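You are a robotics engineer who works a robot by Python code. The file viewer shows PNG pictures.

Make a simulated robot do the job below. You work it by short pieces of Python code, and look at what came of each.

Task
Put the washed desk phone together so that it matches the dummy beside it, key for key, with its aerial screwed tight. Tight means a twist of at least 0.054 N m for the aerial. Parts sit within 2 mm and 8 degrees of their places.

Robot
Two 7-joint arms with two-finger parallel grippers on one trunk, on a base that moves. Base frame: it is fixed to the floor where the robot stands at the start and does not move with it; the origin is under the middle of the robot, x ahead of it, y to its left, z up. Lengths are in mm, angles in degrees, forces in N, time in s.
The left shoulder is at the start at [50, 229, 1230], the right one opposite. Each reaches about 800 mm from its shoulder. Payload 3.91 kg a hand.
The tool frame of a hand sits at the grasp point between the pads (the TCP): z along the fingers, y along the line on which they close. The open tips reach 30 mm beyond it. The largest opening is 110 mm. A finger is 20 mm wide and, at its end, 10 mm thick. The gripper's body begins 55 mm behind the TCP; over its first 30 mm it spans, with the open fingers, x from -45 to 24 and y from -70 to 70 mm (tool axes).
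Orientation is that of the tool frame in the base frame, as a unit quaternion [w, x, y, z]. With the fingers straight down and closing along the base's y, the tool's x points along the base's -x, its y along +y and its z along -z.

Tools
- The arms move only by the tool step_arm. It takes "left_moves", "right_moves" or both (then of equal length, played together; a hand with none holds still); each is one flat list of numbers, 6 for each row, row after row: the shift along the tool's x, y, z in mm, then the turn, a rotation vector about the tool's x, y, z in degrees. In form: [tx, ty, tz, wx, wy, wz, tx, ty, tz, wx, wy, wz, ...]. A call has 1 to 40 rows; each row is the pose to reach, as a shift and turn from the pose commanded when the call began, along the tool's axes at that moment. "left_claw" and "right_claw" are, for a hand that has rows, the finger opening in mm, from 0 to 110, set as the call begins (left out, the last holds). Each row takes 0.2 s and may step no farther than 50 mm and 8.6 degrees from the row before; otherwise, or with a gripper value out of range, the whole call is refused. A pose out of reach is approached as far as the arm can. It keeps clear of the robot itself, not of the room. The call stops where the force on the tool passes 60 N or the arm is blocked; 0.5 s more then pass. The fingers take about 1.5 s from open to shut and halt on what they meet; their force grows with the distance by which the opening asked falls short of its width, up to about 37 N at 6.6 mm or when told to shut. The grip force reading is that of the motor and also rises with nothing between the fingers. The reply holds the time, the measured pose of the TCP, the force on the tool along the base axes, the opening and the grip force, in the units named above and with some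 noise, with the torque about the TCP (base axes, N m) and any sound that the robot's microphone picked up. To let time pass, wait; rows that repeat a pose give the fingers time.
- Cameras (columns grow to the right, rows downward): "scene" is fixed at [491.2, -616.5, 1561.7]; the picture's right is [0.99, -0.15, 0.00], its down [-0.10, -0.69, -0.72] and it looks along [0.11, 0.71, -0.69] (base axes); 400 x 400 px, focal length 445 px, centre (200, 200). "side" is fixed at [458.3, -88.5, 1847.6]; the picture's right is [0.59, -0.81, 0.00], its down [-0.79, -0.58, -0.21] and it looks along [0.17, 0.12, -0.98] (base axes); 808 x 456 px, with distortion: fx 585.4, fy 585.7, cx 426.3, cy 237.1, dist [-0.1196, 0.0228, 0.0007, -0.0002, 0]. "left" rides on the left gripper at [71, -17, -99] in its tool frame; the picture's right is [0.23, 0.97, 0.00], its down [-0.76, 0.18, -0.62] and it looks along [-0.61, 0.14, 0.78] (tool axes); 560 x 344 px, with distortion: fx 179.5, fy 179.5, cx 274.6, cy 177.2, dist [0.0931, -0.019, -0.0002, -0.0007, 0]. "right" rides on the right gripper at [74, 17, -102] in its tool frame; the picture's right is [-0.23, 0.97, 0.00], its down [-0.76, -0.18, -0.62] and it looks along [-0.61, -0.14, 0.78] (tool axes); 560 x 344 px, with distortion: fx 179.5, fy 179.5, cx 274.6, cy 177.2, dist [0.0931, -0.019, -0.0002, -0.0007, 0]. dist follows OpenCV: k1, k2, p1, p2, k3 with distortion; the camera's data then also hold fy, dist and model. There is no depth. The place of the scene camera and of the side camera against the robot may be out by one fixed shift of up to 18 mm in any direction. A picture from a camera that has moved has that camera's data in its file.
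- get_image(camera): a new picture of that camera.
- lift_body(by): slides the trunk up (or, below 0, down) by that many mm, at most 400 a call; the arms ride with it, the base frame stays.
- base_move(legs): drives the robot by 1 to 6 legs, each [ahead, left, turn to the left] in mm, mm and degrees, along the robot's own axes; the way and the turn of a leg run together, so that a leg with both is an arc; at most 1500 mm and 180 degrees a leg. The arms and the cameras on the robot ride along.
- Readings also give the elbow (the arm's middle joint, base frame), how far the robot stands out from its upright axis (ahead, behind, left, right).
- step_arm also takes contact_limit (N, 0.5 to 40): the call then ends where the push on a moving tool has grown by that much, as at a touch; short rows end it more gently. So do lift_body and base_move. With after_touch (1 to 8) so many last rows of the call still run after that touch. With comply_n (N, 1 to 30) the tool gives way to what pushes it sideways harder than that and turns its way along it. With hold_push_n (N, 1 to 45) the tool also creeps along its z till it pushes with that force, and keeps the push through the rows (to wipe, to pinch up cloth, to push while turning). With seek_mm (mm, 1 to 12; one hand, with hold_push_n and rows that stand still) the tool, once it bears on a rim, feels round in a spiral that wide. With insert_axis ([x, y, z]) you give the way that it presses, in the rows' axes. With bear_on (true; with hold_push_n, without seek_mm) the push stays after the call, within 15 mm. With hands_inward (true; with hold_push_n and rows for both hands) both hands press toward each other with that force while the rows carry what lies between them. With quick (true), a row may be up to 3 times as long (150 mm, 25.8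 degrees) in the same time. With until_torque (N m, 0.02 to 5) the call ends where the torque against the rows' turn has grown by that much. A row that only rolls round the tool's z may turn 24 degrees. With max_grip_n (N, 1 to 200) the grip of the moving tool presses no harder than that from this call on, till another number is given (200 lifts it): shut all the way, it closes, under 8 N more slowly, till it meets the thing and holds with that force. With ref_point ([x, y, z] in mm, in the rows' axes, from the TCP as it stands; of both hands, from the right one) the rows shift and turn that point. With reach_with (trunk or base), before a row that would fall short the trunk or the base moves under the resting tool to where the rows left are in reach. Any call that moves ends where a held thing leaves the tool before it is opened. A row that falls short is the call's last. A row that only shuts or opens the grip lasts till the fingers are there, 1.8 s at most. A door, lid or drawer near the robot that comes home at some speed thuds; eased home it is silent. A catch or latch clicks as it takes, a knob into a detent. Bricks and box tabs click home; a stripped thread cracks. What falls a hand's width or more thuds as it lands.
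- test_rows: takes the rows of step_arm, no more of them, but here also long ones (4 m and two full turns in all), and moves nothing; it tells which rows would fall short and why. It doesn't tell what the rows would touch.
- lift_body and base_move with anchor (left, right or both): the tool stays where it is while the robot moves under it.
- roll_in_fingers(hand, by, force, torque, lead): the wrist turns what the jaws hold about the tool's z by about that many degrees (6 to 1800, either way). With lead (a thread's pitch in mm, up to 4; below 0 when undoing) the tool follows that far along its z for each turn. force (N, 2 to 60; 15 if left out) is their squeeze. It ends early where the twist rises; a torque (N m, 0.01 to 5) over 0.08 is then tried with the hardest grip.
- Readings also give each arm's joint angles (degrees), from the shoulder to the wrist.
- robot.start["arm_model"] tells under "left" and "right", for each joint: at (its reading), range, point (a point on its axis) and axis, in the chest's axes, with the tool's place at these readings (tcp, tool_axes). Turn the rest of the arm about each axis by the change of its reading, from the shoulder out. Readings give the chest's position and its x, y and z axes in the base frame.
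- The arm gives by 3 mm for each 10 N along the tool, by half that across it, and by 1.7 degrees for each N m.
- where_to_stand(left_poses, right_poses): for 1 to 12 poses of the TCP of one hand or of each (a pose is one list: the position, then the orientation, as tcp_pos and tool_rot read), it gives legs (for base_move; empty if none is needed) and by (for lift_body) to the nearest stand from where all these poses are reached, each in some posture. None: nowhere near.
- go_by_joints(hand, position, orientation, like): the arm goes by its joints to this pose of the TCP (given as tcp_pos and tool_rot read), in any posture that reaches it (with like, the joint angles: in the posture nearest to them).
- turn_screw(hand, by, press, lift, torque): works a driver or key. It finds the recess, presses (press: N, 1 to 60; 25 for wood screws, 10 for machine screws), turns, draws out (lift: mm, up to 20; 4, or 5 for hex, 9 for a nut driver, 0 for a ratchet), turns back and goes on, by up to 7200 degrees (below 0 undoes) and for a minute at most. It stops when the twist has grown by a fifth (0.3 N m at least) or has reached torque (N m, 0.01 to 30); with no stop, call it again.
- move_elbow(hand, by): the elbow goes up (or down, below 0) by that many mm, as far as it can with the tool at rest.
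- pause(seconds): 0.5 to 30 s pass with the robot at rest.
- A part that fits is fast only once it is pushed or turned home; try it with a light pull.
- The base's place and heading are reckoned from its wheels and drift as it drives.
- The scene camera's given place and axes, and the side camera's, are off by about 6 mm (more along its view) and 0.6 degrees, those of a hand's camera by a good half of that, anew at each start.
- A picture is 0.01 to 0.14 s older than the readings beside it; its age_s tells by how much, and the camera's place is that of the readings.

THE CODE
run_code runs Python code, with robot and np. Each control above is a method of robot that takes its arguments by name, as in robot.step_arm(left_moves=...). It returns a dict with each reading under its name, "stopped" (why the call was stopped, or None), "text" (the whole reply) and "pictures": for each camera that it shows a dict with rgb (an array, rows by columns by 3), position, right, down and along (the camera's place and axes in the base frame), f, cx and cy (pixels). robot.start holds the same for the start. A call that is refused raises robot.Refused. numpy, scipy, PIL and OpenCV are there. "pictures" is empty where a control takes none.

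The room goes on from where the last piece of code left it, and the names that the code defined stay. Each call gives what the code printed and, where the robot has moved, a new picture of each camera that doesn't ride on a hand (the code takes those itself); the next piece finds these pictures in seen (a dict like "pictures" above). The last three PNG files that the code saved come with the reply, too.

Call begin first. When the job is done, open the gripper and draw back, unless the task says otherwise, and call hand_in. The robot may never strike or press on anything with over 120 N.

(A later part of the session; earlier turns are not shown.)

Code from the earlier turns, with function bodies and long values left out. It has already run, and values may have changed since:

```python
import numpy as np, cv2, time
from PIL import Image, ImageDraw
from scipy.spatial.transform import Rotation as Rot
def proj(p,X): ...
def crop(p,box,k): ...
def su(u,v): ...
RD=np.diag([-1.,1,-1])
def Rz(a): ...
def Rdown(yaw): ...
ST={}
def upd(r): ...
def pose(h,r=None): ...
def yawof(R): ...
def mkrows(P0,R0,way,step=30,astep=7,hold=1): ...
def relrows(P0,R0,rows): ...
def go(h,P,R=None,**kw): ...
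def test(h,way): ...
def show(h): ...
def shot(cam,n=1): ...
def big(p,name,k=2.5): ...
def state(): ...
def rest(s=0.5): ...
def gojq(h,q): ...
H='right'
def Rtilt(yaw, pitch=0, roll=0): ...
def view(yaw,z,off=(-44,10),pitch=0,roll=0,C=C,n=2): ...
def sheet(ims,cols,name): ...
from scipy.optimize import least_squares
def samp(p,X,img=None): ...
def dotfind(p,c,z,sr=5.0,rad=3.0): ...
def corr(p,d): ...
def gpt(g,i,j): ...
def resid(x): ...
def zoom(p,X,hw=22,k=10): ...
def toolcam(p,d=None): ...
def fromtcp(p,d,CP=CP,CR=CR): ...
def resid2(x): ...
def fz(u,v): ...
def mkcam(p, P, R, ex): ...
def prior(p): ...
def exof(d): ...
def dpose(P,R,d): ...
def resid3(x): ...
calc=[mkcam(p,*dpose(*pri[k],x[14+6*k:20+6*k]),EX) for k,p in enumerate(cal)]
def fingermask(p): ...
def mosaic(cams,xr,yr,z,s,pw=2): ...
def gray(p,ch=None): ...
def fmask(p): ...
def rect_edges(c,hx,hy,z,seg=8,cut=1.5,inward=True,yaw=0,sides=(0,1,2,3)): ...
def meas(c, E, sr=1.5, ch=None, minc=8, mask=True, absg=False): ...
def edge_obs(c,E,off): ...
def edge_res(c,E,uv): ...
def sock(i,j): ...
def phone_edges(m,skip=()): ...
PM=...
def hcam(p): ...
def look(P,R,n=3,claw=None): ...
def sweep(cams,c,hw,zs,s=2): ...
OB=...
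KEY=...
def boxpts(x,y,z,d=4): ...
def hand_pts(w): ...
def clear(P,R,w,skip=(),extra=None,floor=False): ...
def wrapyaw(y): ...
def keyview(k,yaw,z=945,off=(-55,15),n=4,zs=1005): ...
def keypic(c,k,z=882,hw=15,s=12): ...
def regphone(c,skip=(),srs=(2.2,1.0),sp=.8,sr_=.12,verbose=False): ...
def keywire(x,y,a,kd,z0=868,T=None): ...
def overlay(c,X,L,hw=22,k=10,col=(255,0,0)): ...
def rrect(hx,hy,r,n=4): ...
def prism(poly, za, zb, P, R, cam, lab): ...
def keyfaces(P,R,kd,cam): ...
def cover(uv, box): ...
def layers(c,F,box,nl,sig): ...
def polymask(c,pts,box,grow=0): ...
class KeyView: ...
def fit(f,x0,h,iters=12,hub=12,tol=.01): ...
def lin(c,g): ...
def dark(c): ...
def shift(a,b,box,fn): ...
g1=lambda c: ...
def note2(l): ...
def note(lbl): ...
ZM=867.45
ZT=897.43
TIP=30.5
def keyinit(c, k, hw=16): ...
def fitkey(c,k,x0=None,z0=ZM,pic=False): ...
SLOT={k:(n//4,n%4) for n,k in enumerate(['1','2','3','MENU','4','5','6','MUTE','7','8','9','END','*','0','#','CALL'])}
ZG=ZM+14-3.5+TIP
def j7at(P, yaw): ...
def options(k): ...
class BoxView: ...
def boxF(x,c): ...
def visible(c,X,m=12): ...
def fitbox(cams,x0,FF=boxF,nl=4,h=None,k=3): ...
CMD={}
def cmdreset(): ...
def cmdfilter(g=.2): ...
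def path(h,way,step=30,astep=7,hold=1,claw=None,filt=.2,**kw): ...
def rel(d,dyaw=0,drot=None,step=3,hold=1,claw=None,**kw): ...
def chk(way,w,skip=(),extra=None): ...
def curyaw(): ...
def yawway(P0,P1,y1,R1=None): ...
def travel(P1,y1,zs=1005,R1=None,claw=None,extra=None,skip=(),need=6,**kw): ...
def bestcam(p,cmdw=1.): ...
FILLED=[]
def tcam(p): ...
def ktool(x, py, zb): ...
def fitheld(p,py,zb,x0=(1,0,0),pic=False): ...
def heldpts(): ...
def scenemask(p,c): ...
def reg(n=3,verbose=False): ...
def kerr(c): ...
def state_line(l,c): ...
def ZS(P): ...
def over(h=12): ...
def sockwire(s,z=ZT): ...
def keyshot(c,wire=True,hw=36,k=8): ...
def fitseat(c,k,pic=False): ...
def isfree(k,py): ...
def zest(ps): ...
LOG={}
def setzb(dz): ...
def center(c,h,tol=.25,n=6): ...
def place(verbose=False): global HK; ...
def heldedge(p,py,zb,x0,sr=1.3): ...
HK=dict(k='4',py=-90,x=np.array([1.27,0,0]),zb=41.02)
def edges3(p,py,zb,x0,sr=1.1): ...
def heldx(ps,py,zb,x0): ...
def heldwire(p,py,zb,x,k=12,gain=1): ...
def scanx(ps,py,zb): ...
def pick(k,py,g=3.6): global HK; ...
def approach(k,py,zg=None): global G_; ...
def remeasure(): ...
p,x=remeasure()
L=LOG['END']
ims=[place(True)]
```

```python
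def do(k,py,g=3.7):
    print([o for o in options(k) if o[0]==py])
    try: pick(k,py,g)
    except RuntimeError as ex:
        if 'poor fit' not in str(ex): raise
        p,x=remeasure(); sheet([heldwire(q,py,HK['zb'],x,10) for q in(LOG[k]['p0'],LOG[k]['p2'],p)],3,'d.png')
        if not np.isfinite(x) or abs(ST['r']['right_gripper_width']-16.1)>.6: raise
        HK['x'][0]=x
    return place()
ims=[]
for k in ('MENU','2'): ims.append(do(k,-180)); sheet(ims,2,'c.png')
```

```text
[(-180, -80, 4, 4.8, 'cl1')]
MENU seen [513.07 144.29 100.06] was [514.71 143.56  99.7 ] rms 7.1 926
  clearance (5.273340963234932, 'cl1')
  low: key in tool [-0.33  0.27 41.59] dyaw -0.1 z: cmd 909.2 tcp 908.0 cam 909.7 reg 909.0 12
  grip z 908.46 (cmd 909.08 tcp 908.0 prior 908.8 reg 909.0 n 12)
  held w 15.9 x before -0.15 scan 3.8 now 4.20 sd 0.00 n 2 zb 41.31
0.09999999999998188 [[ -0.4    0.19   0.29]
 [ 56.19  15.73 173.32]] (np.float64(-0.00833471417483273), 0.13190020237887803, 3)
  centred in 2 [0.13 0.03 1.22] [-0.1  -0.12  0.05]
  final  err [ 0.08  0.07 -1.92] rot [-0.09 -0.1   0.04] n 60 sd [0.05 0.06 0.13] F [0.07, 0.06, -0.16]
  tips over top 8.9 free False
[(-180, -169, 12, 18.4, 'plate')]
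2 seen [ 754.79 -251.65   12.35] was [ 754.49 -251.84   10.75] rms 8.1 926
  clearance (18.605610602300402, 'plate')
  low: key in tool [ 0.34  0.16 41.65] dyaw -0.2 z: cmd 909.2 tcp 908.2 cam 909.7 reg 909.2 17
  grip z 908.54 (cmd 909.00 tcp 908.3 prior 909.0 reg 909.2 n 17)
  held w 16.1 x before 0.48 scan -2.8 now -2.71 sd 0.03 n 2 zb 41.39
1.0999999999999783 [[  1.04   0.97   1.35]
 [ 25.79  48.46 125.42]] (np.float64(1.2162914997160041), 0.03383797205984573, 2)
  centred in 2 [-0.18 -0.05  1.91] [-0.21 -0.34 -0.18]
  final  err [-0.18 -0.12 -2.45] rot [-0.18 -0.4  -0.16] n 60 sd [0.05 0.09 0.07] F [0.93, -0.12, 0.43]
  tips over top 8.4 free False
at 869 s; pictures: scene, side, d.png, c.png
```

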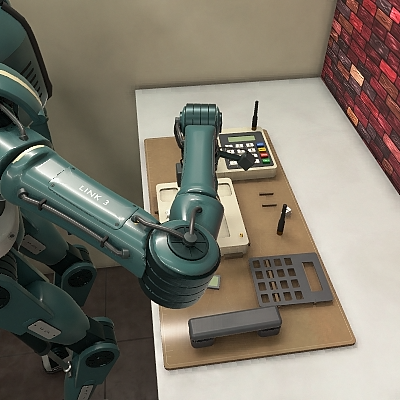

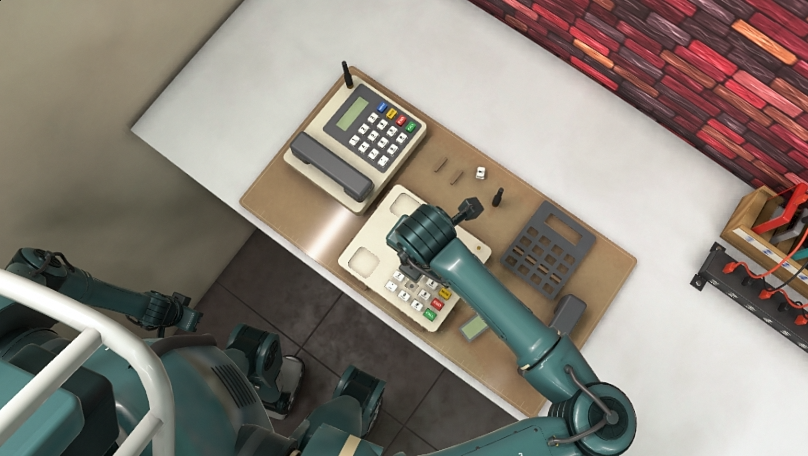

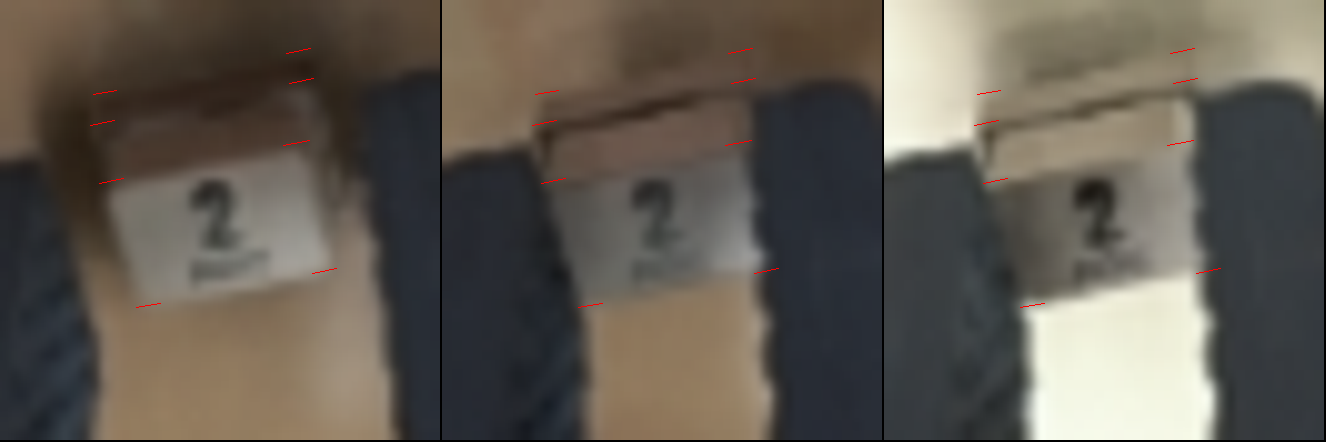

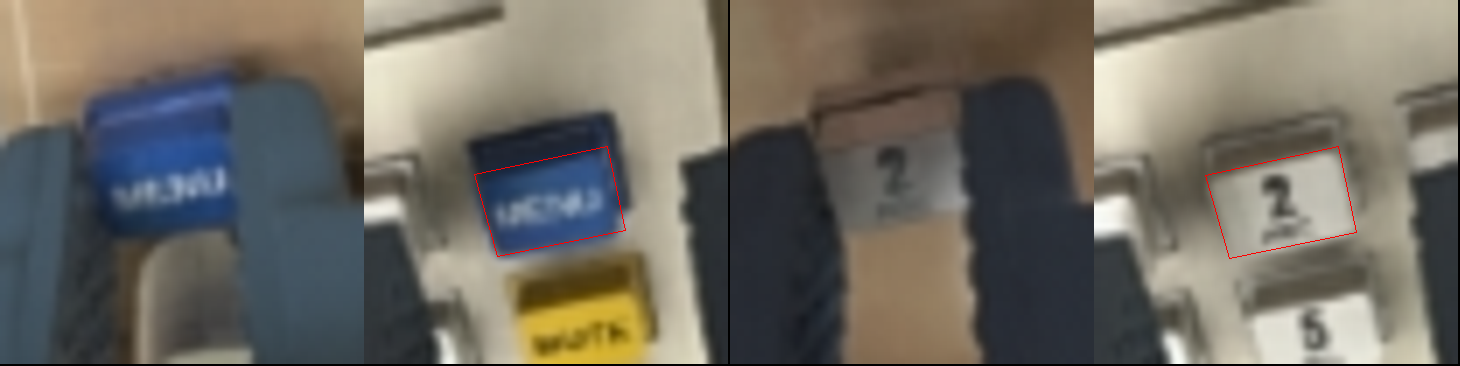

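```python
ims=[do('8',-180)]; sheet(ims,2,'c.png')
kp=[]
for P,y in (((515,0,965),-180),((548,-62,965),-90),((560,70,965),-90),((600,-22,965),0)):
    travel(P,y,zs=975,claw=70); rest(.5); kp.append(reg(4,True))
xr=(500,690);yr=(-85,60)
Image.fromarray(mosaic([kp[0],kp[1],kp[3]],xr,yr,ZT+8,6,3)).save('o.png')
print([sweep(kp,sock(i,j),(5,7.5),np.arange(900,910,.25),4)[0] for i in range(4) for j in range(4)])
```

```text
[(-180, -65, -67, 12.5, 'aer')]
8 seen [783.4   21.84 115.34] was [784.36  20.34 115.35] rms 7.3 926
  clearance (12.25, 'aer')
  low: key in tool [ 0.08  0.39 41.58] dyaw 1.2 z: cmd 909.2 tcp 909.1 cam 908.5 reg 909.3 31
  grip z 908.34 (cmd 908.77 tcp 908.5 prior 908.5 reg 908.3 n 30)
  held w 16.3 x before -0.20 scan -0.7 now -0.65 sd 0.13 n 5 zb 41.19
  centred in 5 [-0.26  0.3   1.7 ] [-0.62 -0.71  0.21]
  final  err [-0.3  -0.15 -1.9 ] rot [-0.6  -0.72  0.22] n 42 sd [0.04 0.08 0.06] F [-0.16, 0.03, 0.41]
  tips over top 8.8 free False
reg n 30 med 0.04 d [ 0.68 -1.28 -0.19  0.   -0.14  0.02] sd [0.2  0.19 0.15]
reg n 33 med 0.04 d [-0.03 -0.16 -0.11  0.05 -0.12  0.01] sd [0.13 0.21 0.15]
reg n 44 med 0.10 d [ 0.71 -0.48  0.27  0.1  -0.12  0.07] sd [0.19 0.11 0.14]
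reg n 42 med 0.05 d [ 0.79  0.18  0.39 -0.2   0.08  0.04] sd [0.1  0.15 0.08]
[900.0, 900.0, 900.0, 900.0, 900.0, 900.0, 900.0, 900.0, 900.0, 900.0, 900.0, 900.0, 900.0, 900.0, 900.0, 900.0]
at 918 s; pictures: scene, side, c.png, o.png
```

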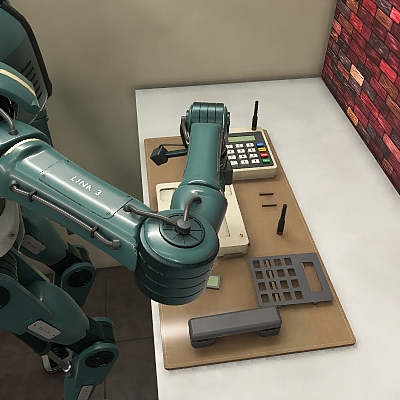

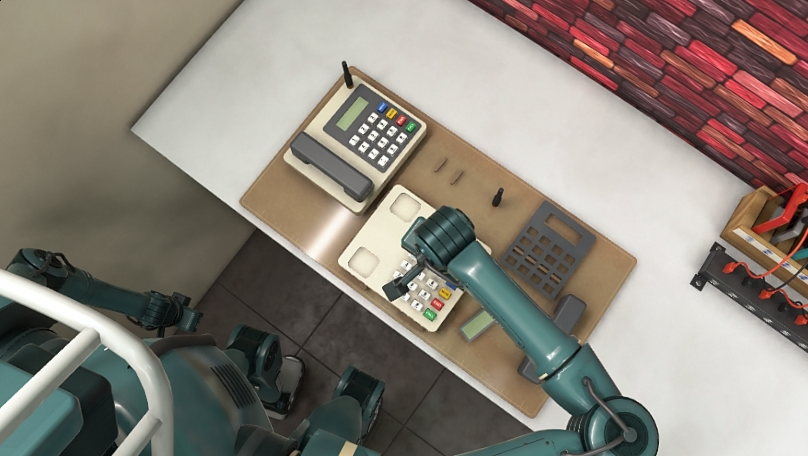

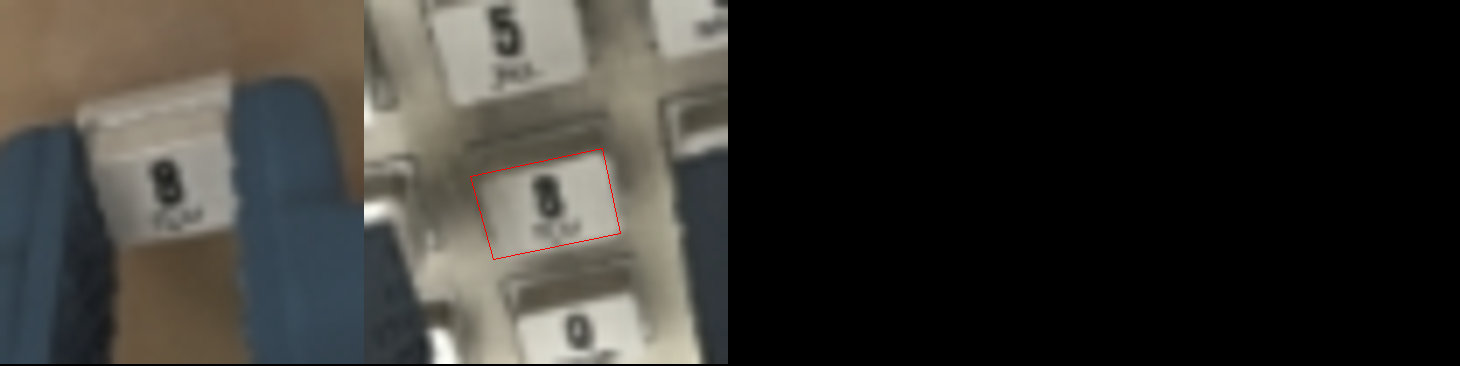

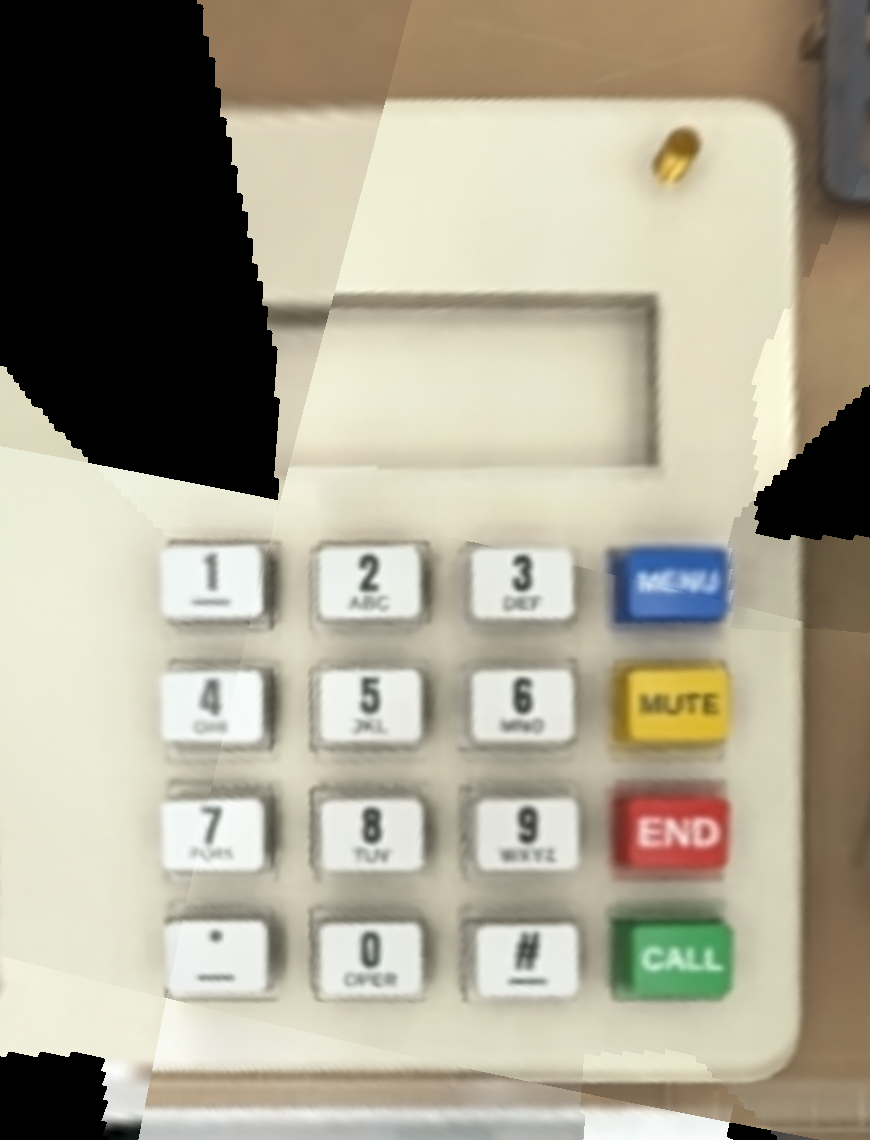

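```python
def unmask(c):
    q=dict(c); q['_m']=fingermask(c); return q
kq=[unmask(c) for c in kp]
print(np.array([sweep(kq,sock(i,j),(5,7.5),np.arange(900,910,.25),4)[0] for i in range(4) for j in range(4)]).reshape(4,4))
OB['pad']=(562,-14.5,38.5,48.5,0,906)
dvw=[]
for P,y in (((625,-140,950),0),((560,-180,960),-90),((520,-125,940),-180),((600,-120,940),-200),((575,-150,945),0)):
    travel(P,y,zs=985,claw=30); rest(.5); dvw.append(reg(3,True))
sheet([overlay(c,[572,-131,872],None,65,4.5) for c in dvw],3,'c.png')
```

```text
[[905.25 905.25 905.5  905.5 ]
 [905.25 905.25 905.5  905.25]
 [905.   905.   905.5  905.25]
 [905.25 905.25 905.5  905.25]]
reg n 40 med 0.05 d [ 0.45  0.91 -0.18 -0.1  -0.02  0.05] sd [0.17 0.08 0.32]
reg n 19 med 0.04 d [-0.15 -0.02  0.32  0.02 -0.03  0.04] sd [0.23 0.1  0.43]
reg n 48 med 0.04 d [ 0.13 -1.53  1.72 -0.3  -0.13  0.08] sd [0.11 0.1  0.22]
reg n 31 med 0.06 d [-0.2   0.49  0.87 -0.03  0.15  0.13] sd [0.34 0.1  0.42]
at 943 s; pictures: scene, side, c.png
```

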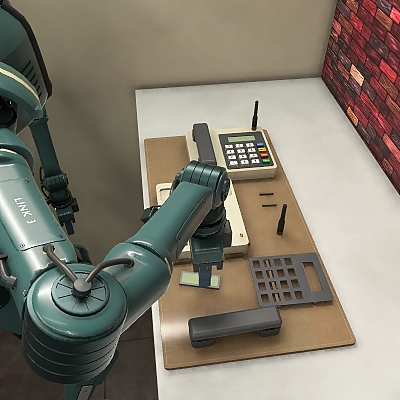

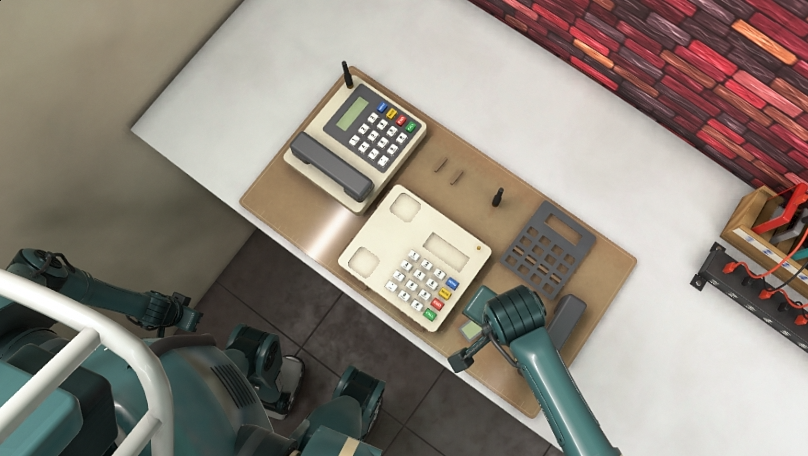

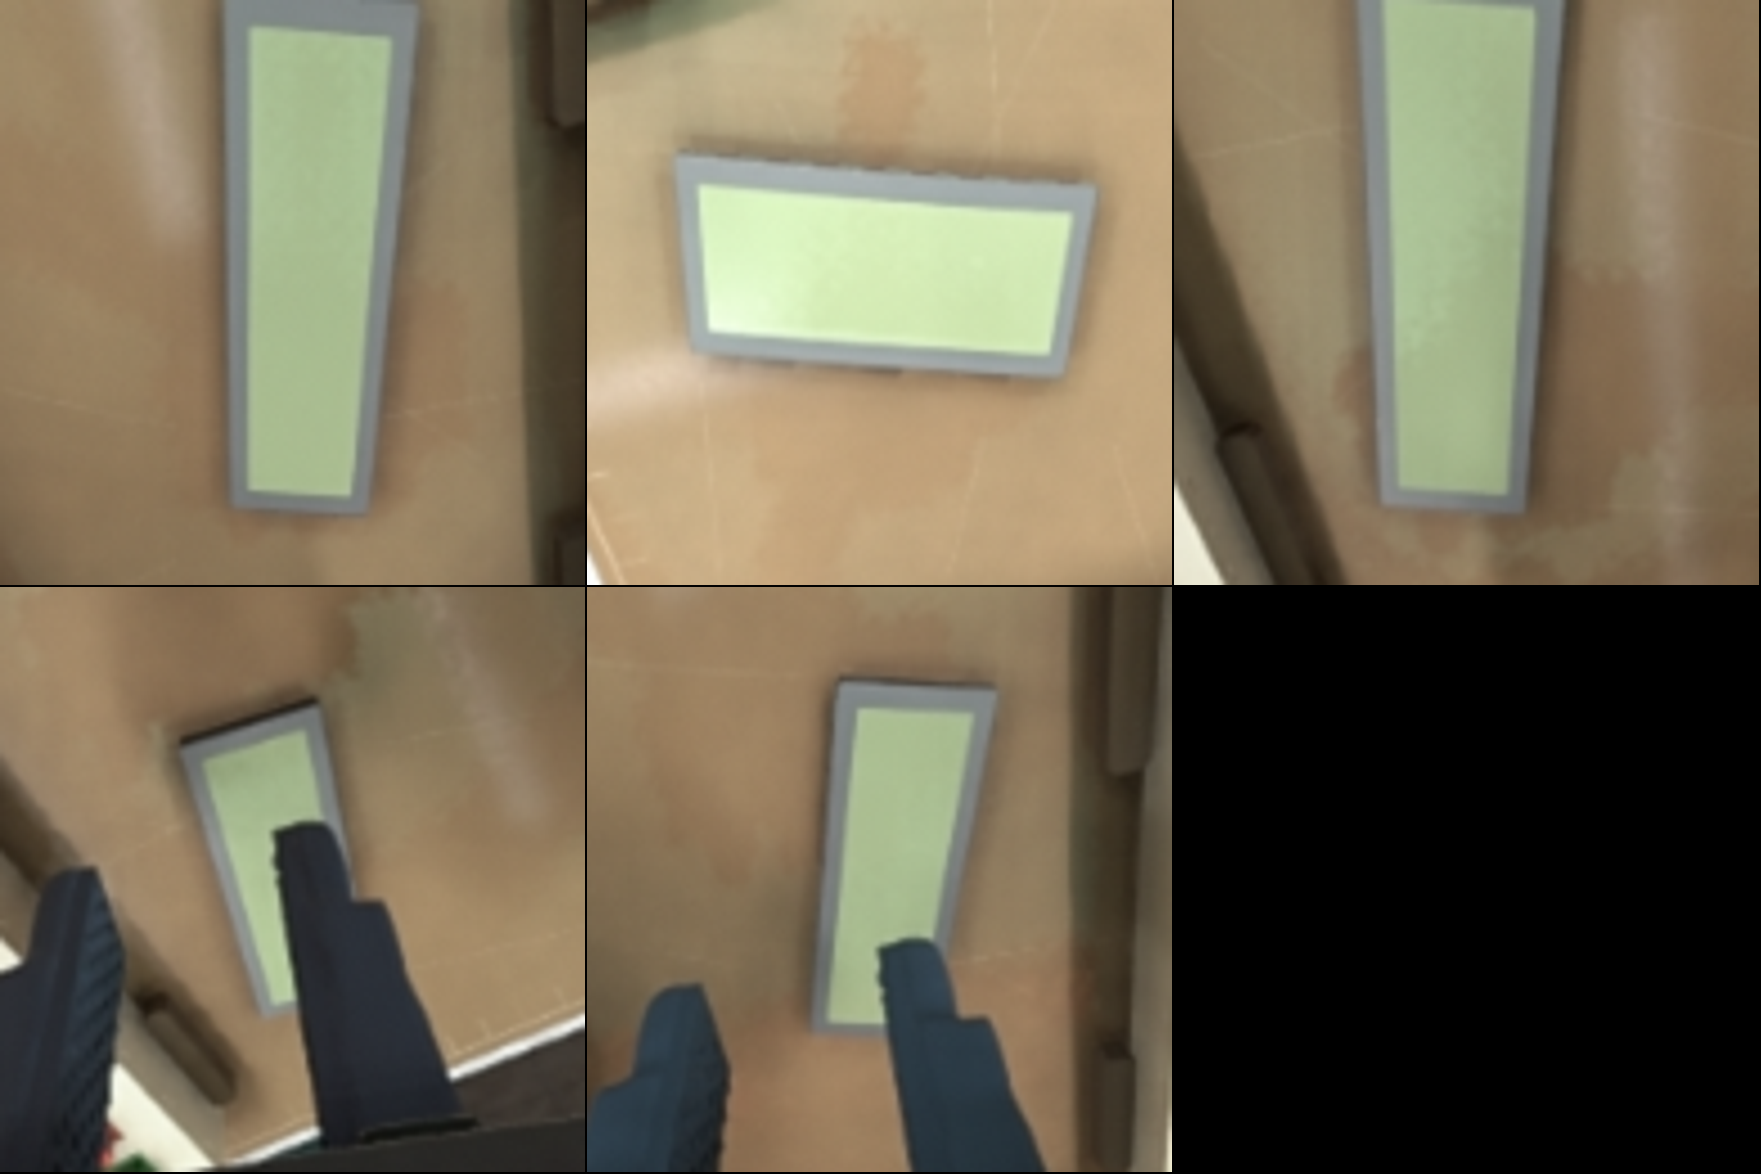

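```python
def dispF(x,c):
    P=np.r_[x[:2],x[10]]; R=Rz(x[2]); F=prism(rrect(x[3],x[4],0),0,x[5],P,R,c['position'],1)
    F.append((np.c_[rrect(x[6],x[7],0)+x[8:10],np.full(4,x[5])]@R.T+P,4)); return F
cs=[unmask(c) for c in dvw[:1]+dvw[2:]]+[calc[i] for i in (1,2,9,10,13,20)]
x=np.array([571,-130,-16,37.5,14.8,4,34,11,0,0,ZM])
for sig in (2.5,1.3,.65):
    B=[BoxView(c,dispF(x,c),5,grow=6 if sig>2 else 4) for c in cs]
    x,rms=fit(lambda x:np.concatenate([b.res(dispF(x,b.c),sig) for b in B]+[[(x[10]-ZM)*500]]),x,[.1,.1,.2]+[.1]*8,iters=5); print(x,rms)
DX=x.copy(); sheet([b.pic(dispF(x,b.c),2).crop((0,0,380,330)) for b in B],5,'c.png')
# pocket depth: foot of the wall that faces the camera
res=[]
for c in calc:
    for n,hn,t,ht in (((1,0),PM[5],(0,1),PM[6]),((-1,0),PM[5],(0,1),PM[6]),((0,1),PM[6],(1,0),PM[5]),((0,-1),PM[6],(1,0),PM[5])):
        n=np.r_[n,0.];t=np.r_[t,0.]; M=np.r_[PM[3:5],ZT]+n*hn; v=M-c['position']; sl=(v@n)/-v[2]
        if sl<.5: continue
        E=np.array([[M-t*8-[0,0,4.5],M+t*8-[0,0,4.5],[0,0,1.]]]); off,st,ok=meas(c,E,3,minc=4)
        if ok[0]: res.append(round(4.5-off[0],1))
print('pocket depth',res)
```

```text
[ 572.72 -128.75  -16.09   39.11   15.09    2.86   34.5    11.63    0.54    0.18  870.99] 12.161074422293634
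[ 573.19 -128.77  -16.24   38.88   15.26    0.63   33.91   10.98   -0.12    0.18  873.18] 13.520243958678511
[ 573.44 -128.77  -16.3    38.7    14.97    0.29   33.92   11.     -0.33    0.02  873.15] 13.405393627079626
pocket depth [np.float64(5.7), np.float64(5.7), np.float64(5.8), np.float64(5.6), np.float64(5.7), np.float64(5.5), np.float64(5.6), np.float64(5.7), np.float64(5.7), np.float64(5.8), np.float64(5.8)]
at 943 s; pictures: c.png
```

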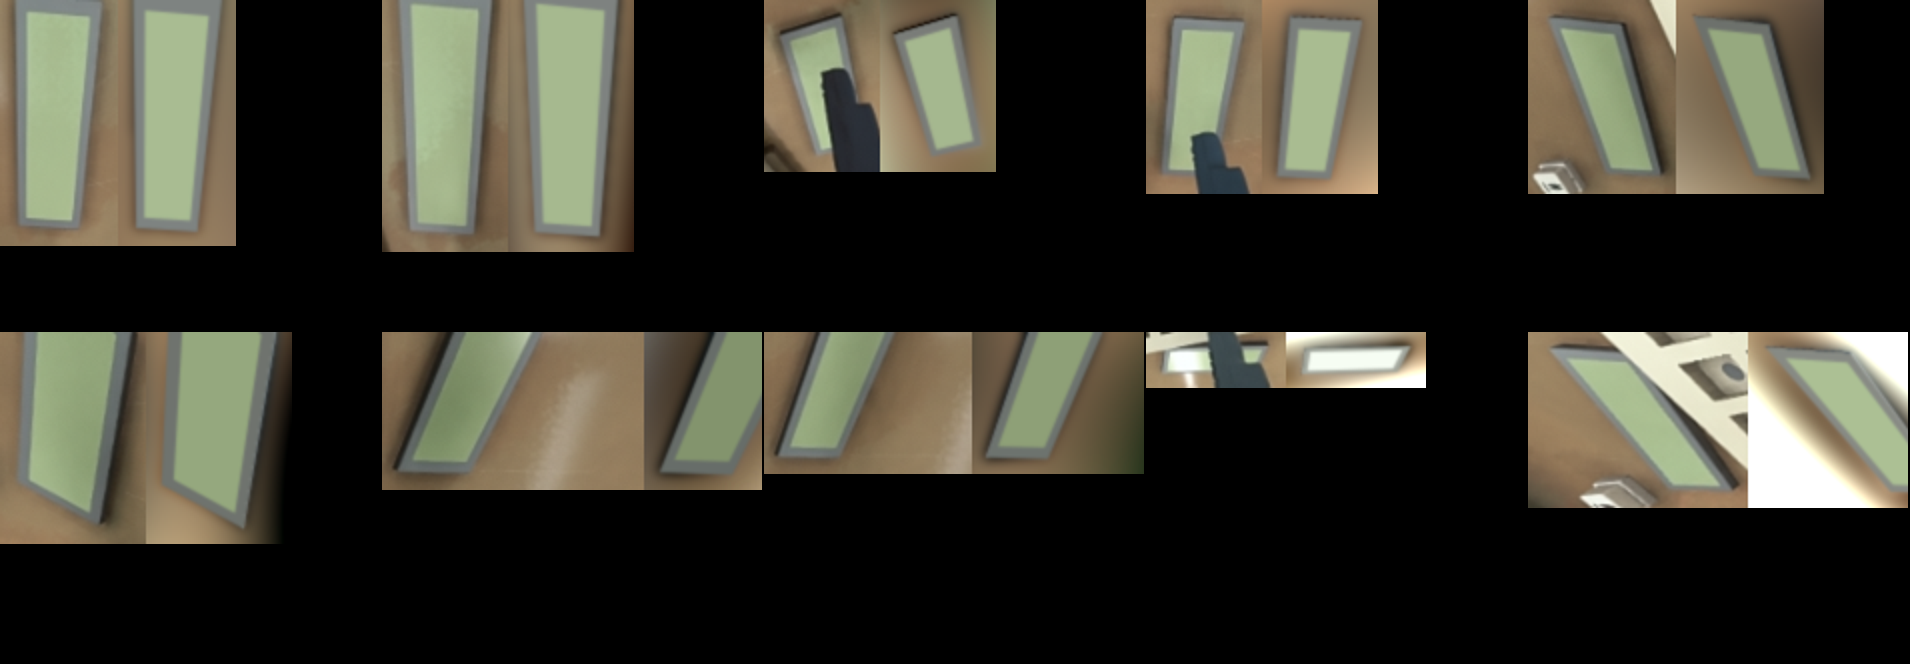

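```python
def dispE(x):
    return np.array(rect_edges(x[:2],x[6],x[7],x[3],seg=12,cut=2,inward=False,yaw=x[2])),np.array(rect_edges(x[:2],x[4],x[5],x[3],seg=12,cut=2,inward=False,yaw=x[2]))
GREEN=(0,1,-.7)
for c in [unmask(c) for c in dvw]+[calc[1],calc[2],calc[9]]:
    x=np.array([573.3,-128.8,-16.3,873.4,38,15,34,11])
    for sr in (2,1):
        Eg,Eo=dispE(x); o1,s1,k1=meas(c,Eg,sr,ch=GREEN); o2,s2,k2=meas(c,Eo,sr,ch=(0,0,1),minc=8)
        u1=edge_obs(c,Eg,o1);u2=edge_obs(c,Eo,o2)
        def f(y):
            y=np.r_[y[:3],873.4,y[3:]]; a,b=dispE(y)
            if len(a)!=len(Eg) or len(b)!=len(Eo): return np.ones(k1.sum()+k2.sum()+4)*9
            return np.r_[edge_res(c,a[k1],u1[k1]),edge_res(c,b[k2],u2[k2]),(y[4:]-[38,15,34,11])*.01]
        s=least_squares(f,np.delete(x,3),loss='cauchy',f_scale=.2); x=np.r_[s.x[:3],873.4,s.x[3:]]
    print(x,k1.sum(),k2.sum(),c['position'])
sheet([overlay(calc[i],[575,-115,872],None,24,12) for i in(1,2,9)],3,'c.png')
```

```text
[ 572.93 -128.72  -16.27  873.4    37.74   14.73   34.25   11.01] 12 13 [ 550.38 -122.48 1050.16]
[ 573.19 -128.44  -16.19  873.4    37.99   14.75   34.01   11.  ] 14 16 [ 576.99 -106.86 1059.72]
[ 573.3 -128.8  -16.3  873.4   38.    15.    34.    11. ] 12 12 [ 594.01 -141.88 1040.18]
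[ 573.3 -128.8  -16.3  873.4   38.    15.    34.    11. ] 8 9 [ 664.96 -160.39 1041.89]
[ 573.32 -128.88  -16.24  873.4    37.96   14.91   34.     11.  ] 10 11 [ 500.78 -132.66 1043.7 ]
[ 573.1  -128.28  -16.53  873.4    37.81   14.89   33.94   11.02] 14 15 [ 527.8   -11.63 1056.31]
[ 573.28 -128.32  -16.23  873.4    37.95   14.95   33.9    11.  ] 10 11 [ 529.55  -23.05 1056.38]
[ 573.3 -128.8  -16.3  873.4   38.    15.    34.    11. ] 6 8 [ 588.83  -20.56 1054.08]
at 943 s; pictures: c.png
```

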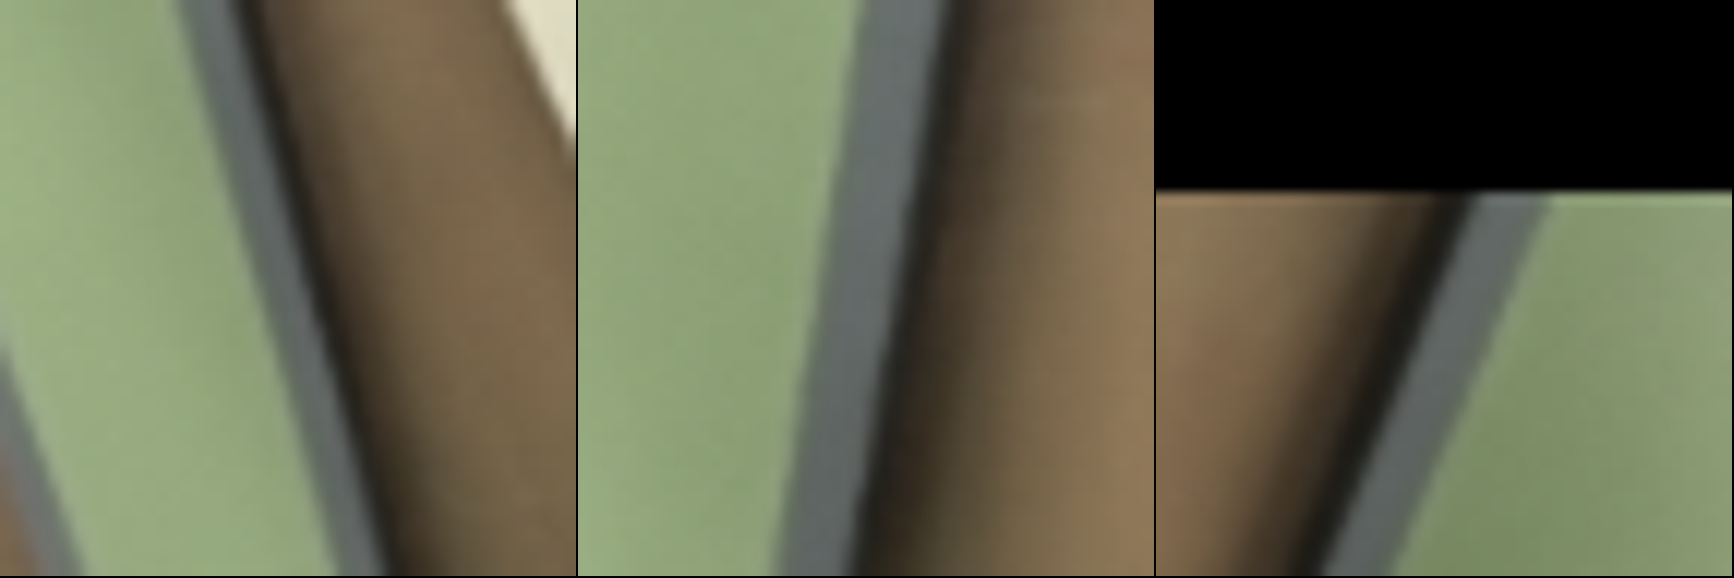

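```python
DH=5.9
def seg_edges(hx,hy,seg,cut,inward=False,c=(0,0)): return np.array(rect_edges(c,hx,hy,0,seg=seg,cut=cut,inward=inward))
DG=seg_edges(11,34,9,1.5); DO=seg_edges(14.85,37.85,9,1.5)   # part frame: x short, y long, origin top centre
def xform(E,P,R):
    o=E@R.T; o[:,:2]+=P; return o
def tpose(x,py): return np.array(x[:3],float),Rot.from_rotvec(np.radians([x[4],x[5],x[3]])).as_matrix()@RD@Rz(-py)
def fitpart(p,py,x0,sets,srs=(2,1),pri=(5,5,5,5,.3,.3),verbose=True,xp=None):
    c=tcam(p); x=np.array(x0,float); xp=x.copy() if xp is None else xp; pri=np.array(pri)
    for sr in srs:
        O=[]
        for E,ch,kw in sets:
            Et=xform(E,*tpose(x,py)); off,st,ok=meas(c,Et,sr,ch=ch,**kw); O.append((E[ok],edge_obs(c,Et,off)[ok]))
        f=lambda y:np.concatenate([edge_res(c,xform(E,*tpose(y,py)),uv)/.15 for E,uv in O if len(E)]+[(y-xp)/pri])
        s=least_squares(f,x,loss='cauchy',f_scale=2); x=s.x
    sd=np.sqrt(np.diag(np.linalg.inv(s.jac.T@s.jac)))
    if verbose: print('  in tool',x,'n',[len(E) for E,_ in O],'med %.2f'%(np.median(np.abs(s.fun[:-6]))*.15),'sd',sd)
    return x
def partpic(p,py,x,Es,box=(170,60,390,220),k=4):
    c=tcam(p); im=crop(p,box,k); d=ImageDraw.Draw(im)
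    for E in Es:
        for a,b in (proj(c,xform(E,*tpose(x,py))[:,:2])-box[:2]+.5)*k-.5: d.line([tuple(a),tuple(a+(b-a)*.4)],fill=(255,0,0))
    return im
DSET=[(DG,GREEN,{})]
travel([573.2,-128.6,915],-106.25,zs=985,claw=88,skip=('disp',)); rest(.5)
p=shot(H,3); x=fitpart(p,-180,[0,0,915-873.35,0,0,0],DSET); print(CMD['P'],prior(p)[0])
partpic(p,-180,x,(DG,DO)).save('c.png')
```

```text
in tool [-1.19 -0.3  42.21 -0.14  0.   -0.05] n [18] med 0.02 sd [0.14 0.08 0.27 0.19 0.29 0.25]
[ 573.38 -128.3   914.96] [ 574.32 -127.29  915.68]
at 949 s; pictures: scene, side, c.png
```

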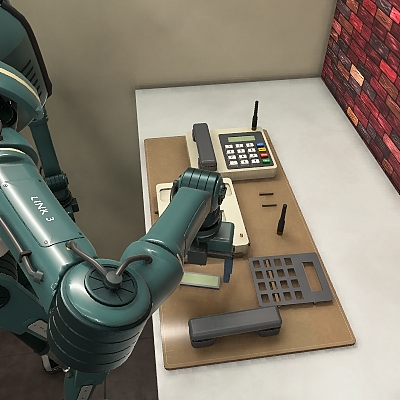

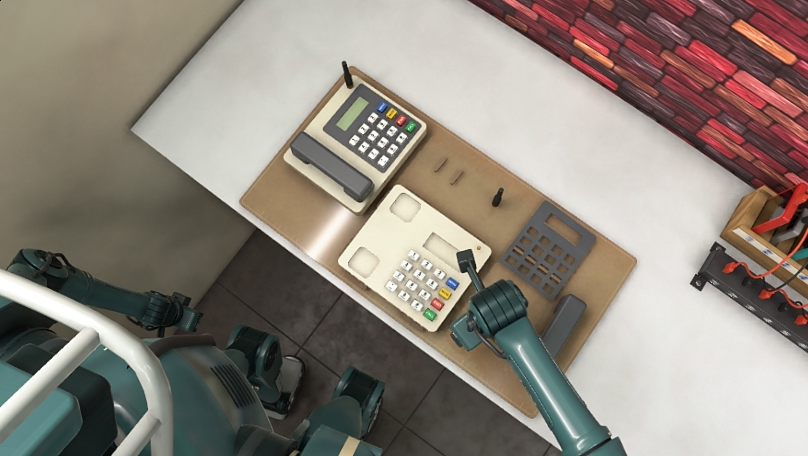

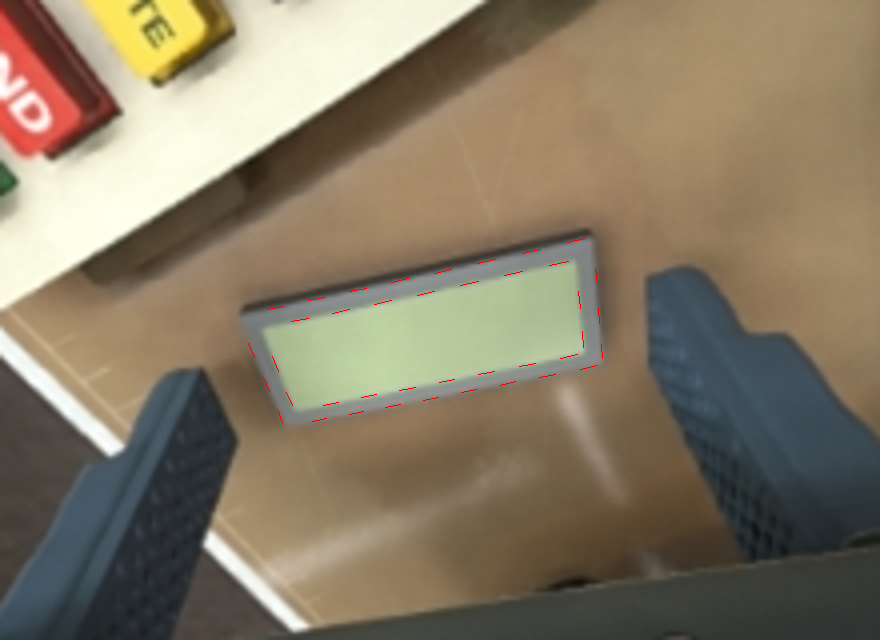

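```python
R=CMD['R']; r=rel(R@[x[0],x[1],0]+[0,0,-8],hold=2,claw=84)
r=rel((0,0,-(x[2]-27.3-8)),step=2,hold=3,contact_limit=4); p=shot(H,3); x=fitpart(p,-180,[0,0,27.3,0,0,0],DSET); print(CMD['P'],prior(p)[0])
if abs(x[2]-27.3)>.55 and abs(x[2]-27.3)<2:
    rel((0,0,-(x[2]-27.3)),hold=3); p=shot(H,3); x=fitpart(p,-180,x,DSET)
assert abs(x[2]-27.3)<1
r=rel((0,0,0),hold=8,claw=0,max_grip_n=20); show(H); p1=shot(H,3); x=fitpart(p1,-180,x,DSET)
r=rel((0,0,15),step=3,hold=4); show(H); p2=shot(H,4); x=fitpart(p2,-180,x,DSET,pri=(5,5,5,5,1,1))
sheet([partpic(p1,-180,x,(DG,DO)),partpic(p2,-180,x,())],2,'c.png')
```

```text
in tool [ 1.29 -0.68 27.49 -0.12  0.04 -0.05] n [18] med 0.02 sd [0.13 0.07 0.23 0.19 0.28 0.24]
[ 572.76 -129.36  900.05] [ 574.19 -130.19  900.68]
right [ 574.6 -130.   901.5] yaw -106.3 tilt [0.09 0.07] F [0.0, 0.2, 0.0] [0.04, -0.02, 0.13] w 75.2 gf 17.9 q [66.4, 76.3, -92.8, 123.8, -109.7, 72.0, -7.9] chest [173.0, 91.5, 1227.2]
  in tool [ 1.18 -0.14 27.85  0.01  0.08 -0.04] n [16] med 0.02 sd [0.32 0.12 0.58 0.19 0.29 0.3 ]
right [ 572.9 -130.3  916.4] yaw -106.3 tilt [0.09 0.07] F [0.8, 0.7, -0.5] [-0.16, 0.2, -0.21] w 75.2 gf 18.2 q [67.7, 77.3, -91.4, 125.1, -108.0, 74.0, -8.3] chest [173.0, 91.5, 1227.2]
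  in tool [ 1.16 -0.14 27.87  0.14  0.28 -0.04] n [14] med 0.01 sd [0.72 5.   1.29 0.46 0.81 0.96]
at 956 s; pictures: scene, side, c.png
```

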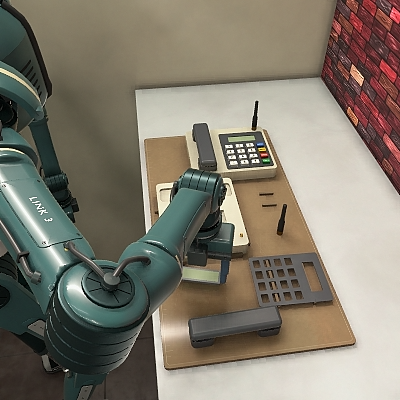

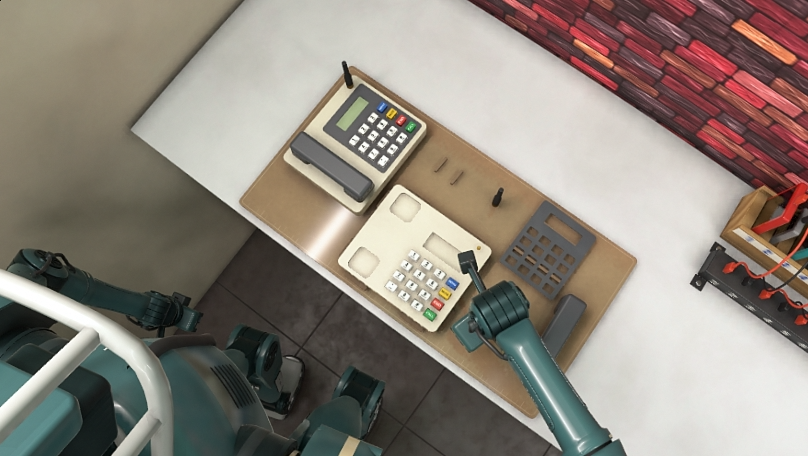

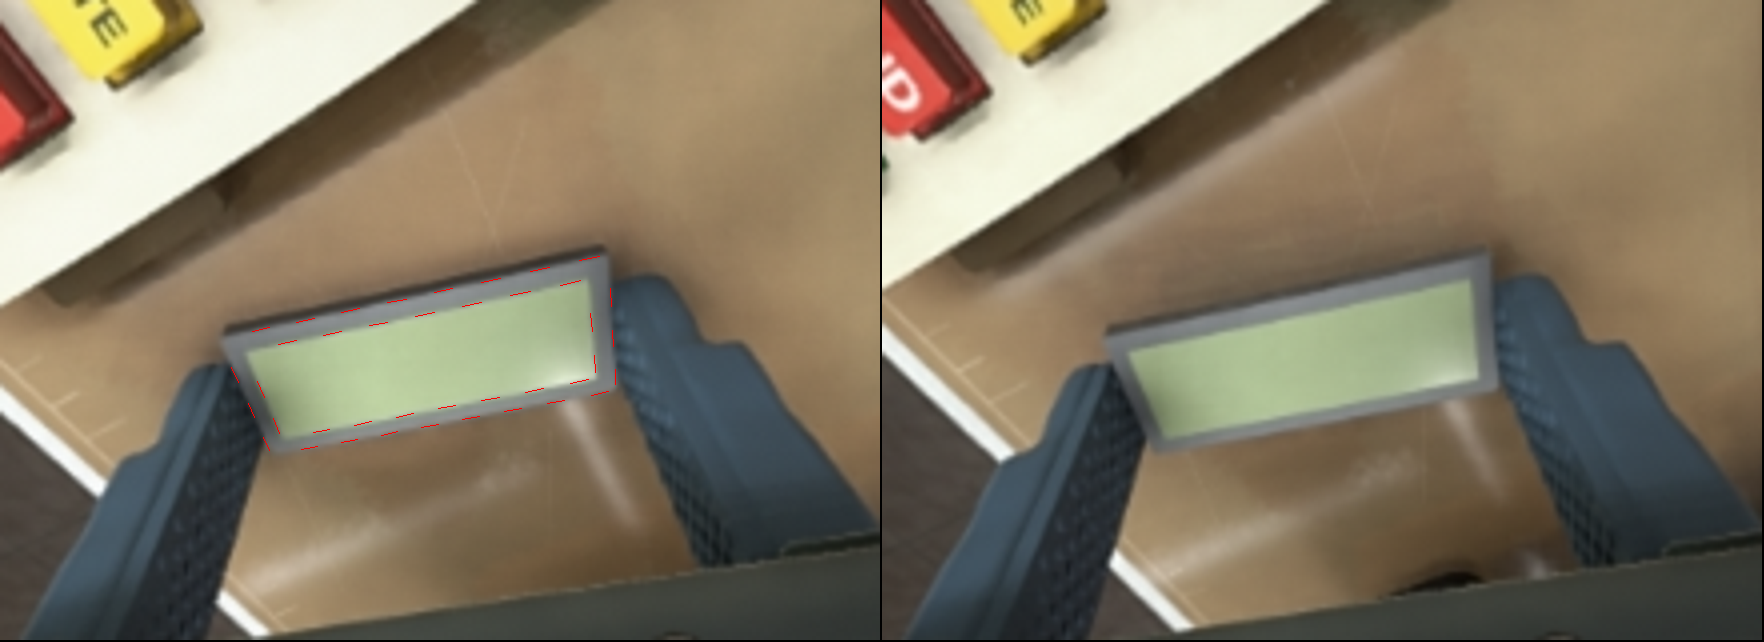

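```python
DSET=[(DG,GREEN,dict(mask=False))]
x=fitpart(p2,-180,[1.25,0,27.5,0,0,0],DSET,srs=(1,.8),pri=(5,5,.4,5,.3,.3)); XD=x.copy()
Pt,Rk=tpose(x,-180)
HK=dict(k='disp',py=-180,Pk=Pt+Rk@[0,0,-DH],Rk=Rk,T=np.r_[PM[3:5],ZT],pts=boxpts((-15,15),(-38,38),(-DH,0),4)@Rk.T+Pt)
def kerr(c):
    if 'T' in HK: Pk,Rk,T=HK['Pk'],HK['Rk'],HK['T']
    else: Pk,Rk=ktool(HK['x'],HK['py'],HK['zb']); T=np.r_[sock(*SLOT[HK['k']]),ZT]
    return c['P']+c['Rt']@Pk-T,np.degrees(Rot.from_matrix(c['Rt']@Rk).as_rotvec())
OB.pop('disp')
R=Rdown(-180); P=HK['T']+[0,0,14]-R@HK['Pk']
travel(P,-180,zs=985,extra=HK['pts'],need=4); rest(.5); c=reg(3,True); e,w=state_line('hover',c)
x=fitpart(c,-180,XD,DSET,srs=(1,.8),pri=(5,5,.4,5,.3,.3))
big(c,'r.png',2)
```

```text
in tool [ 1.29 -0.17 27.64 -0.    0.03  0.06] n [18] med 0.02 sd [0.12 0.07 0.2  0.19 0.28 0.24]
reg n 37 med 0.06 d [ 0.17 -0.51  0.85 -0.23 -0.09  0.16] sd [0.11 0.22 0.22]
  hover  err [ 0.78 -1.43 14.21] rot [-0.12 -0.16  0.17] n 37 sd [0.11 0.22 0.22] F [0.16, -0.26, -0.33]
  in tool [ 1.16 -0.18 27.72 -0.08 -0.08  0.09] n [18] med 0.03 sd [0.12 0.07 0.2  0.2  0.29 0.24]
at 961 s; pictures: scene, side, r.png
```

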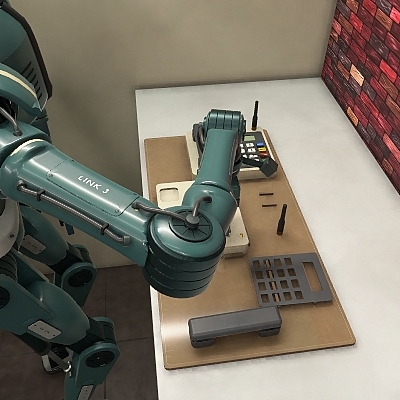

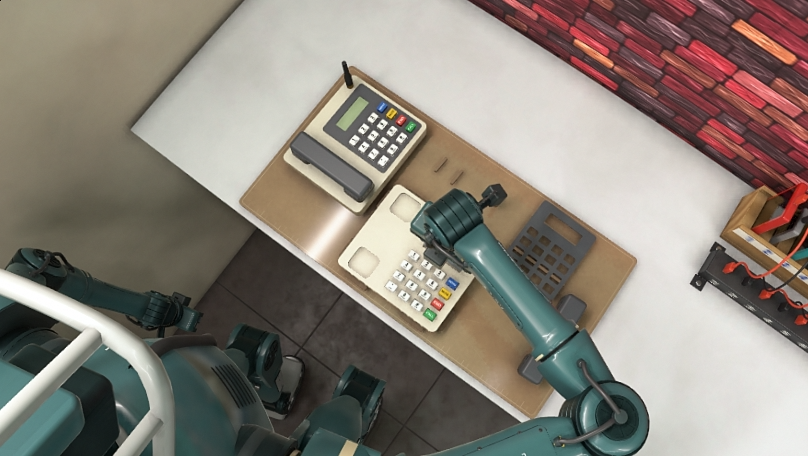

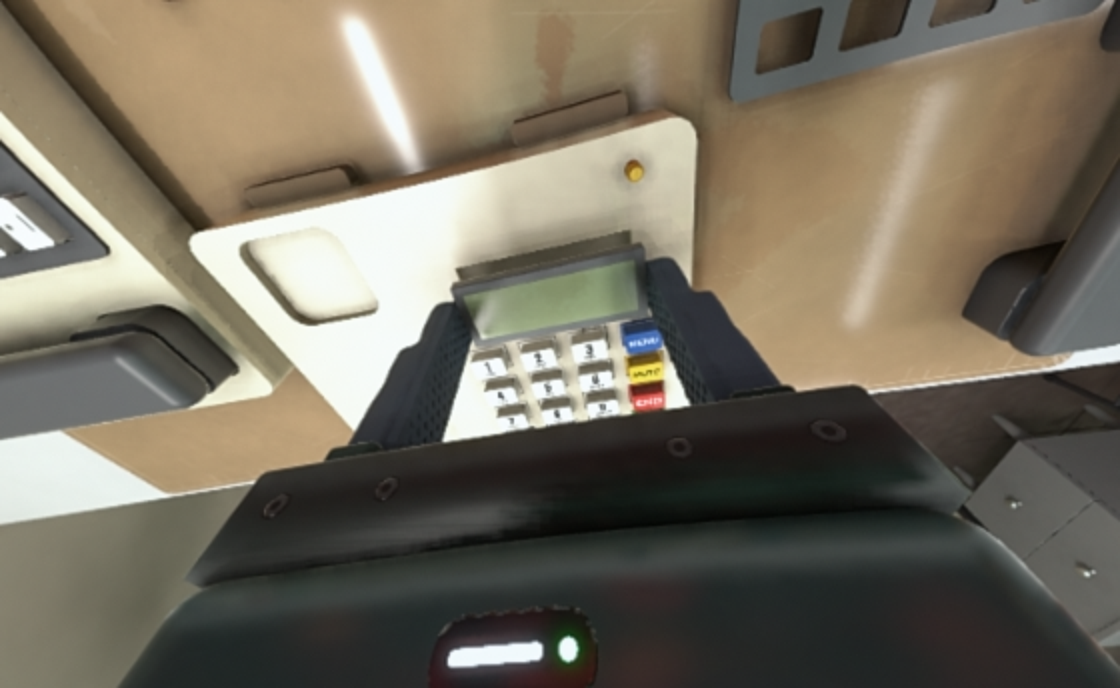

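```python
HK['Pk']=HK['Pk']+[-.06,.08,0]
c=center(c,1.6,tol=.22,n=9); tries=0
for i in range(24):
    e,w=kerr(c)
    if c['P'][2]-TIP-ZT<.9 and e[2]<-1.5: break
    rel((0,0,-1),hold=4); c=reg(3); e,w=state_line('down',c); F=np.array(ST['r']['right_mean force'])
    if F[2]>1.6:
        if e[2]<-1.5: break
        tries+=1
        if tries>3: break
        rel((0,0,2.5),hold=3); c=center(reg(3),1.2,tol=.18,n=9)
print(c['P'][2]-TIP-ZT); x=fitpart(c,-180,XD,DSET,srs=(1,.8),pri=(5,5,.4,5,1,1)); crop(c,(190,90,370,200),7).save('c.png')
```

```text
centred in 2 [ 0.07 -0.22  2.25] [-0.01 -0.19  0.16]
  down   err [ 0.04 -0.28  1.07] rot [ 0.04 -0.19  0.15] n 31 sd [0.08 0.23 0.26] F [-0.12, 0.28, -0.53]
  down   err [ 0.04 -0.15  0.11] rot [-0.04 -0.24  0.17] n 29 sd [0.1  0.28 0.32] F [0.34, 0.22, 0.02]
  down   err [ 0.07 -0.2   0.15] rot [-0.03 -0.24  0.16] n 30 sd [0.09 0.27 0.32] F [-0.25, 0.07, 0.01]
  down   err [ 0.21  0.48 -0.98] rot [ 0.08 -0.22  0.18] n 30 sd [0.09 0.26 0.3 ] F [-0.03, -0.91, 1.55]
  down   err [ 0.1   0.44 -1.87] rot [-0.03 -0.23  0.17] n 30 sd [0.09 0.26 0.3 ] F [0.26, -0.27, 0.25]
  down   err [ 0.11  0.37 -2.51] rot [-0.08 -0.19  0.16] n 30 sd [0.08 0.22 0.26] F [0.23, 0.13, 1.02]
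0.5237482670457894
  in tool [ 1.2  -0.19 27.66 -0.2  -0.31  0.11] n [18] med 0.03 sd [0.14 0.1  0.24 0.37 0.64 0.36]
at 970 s; pictures: scene, side, c.png
```

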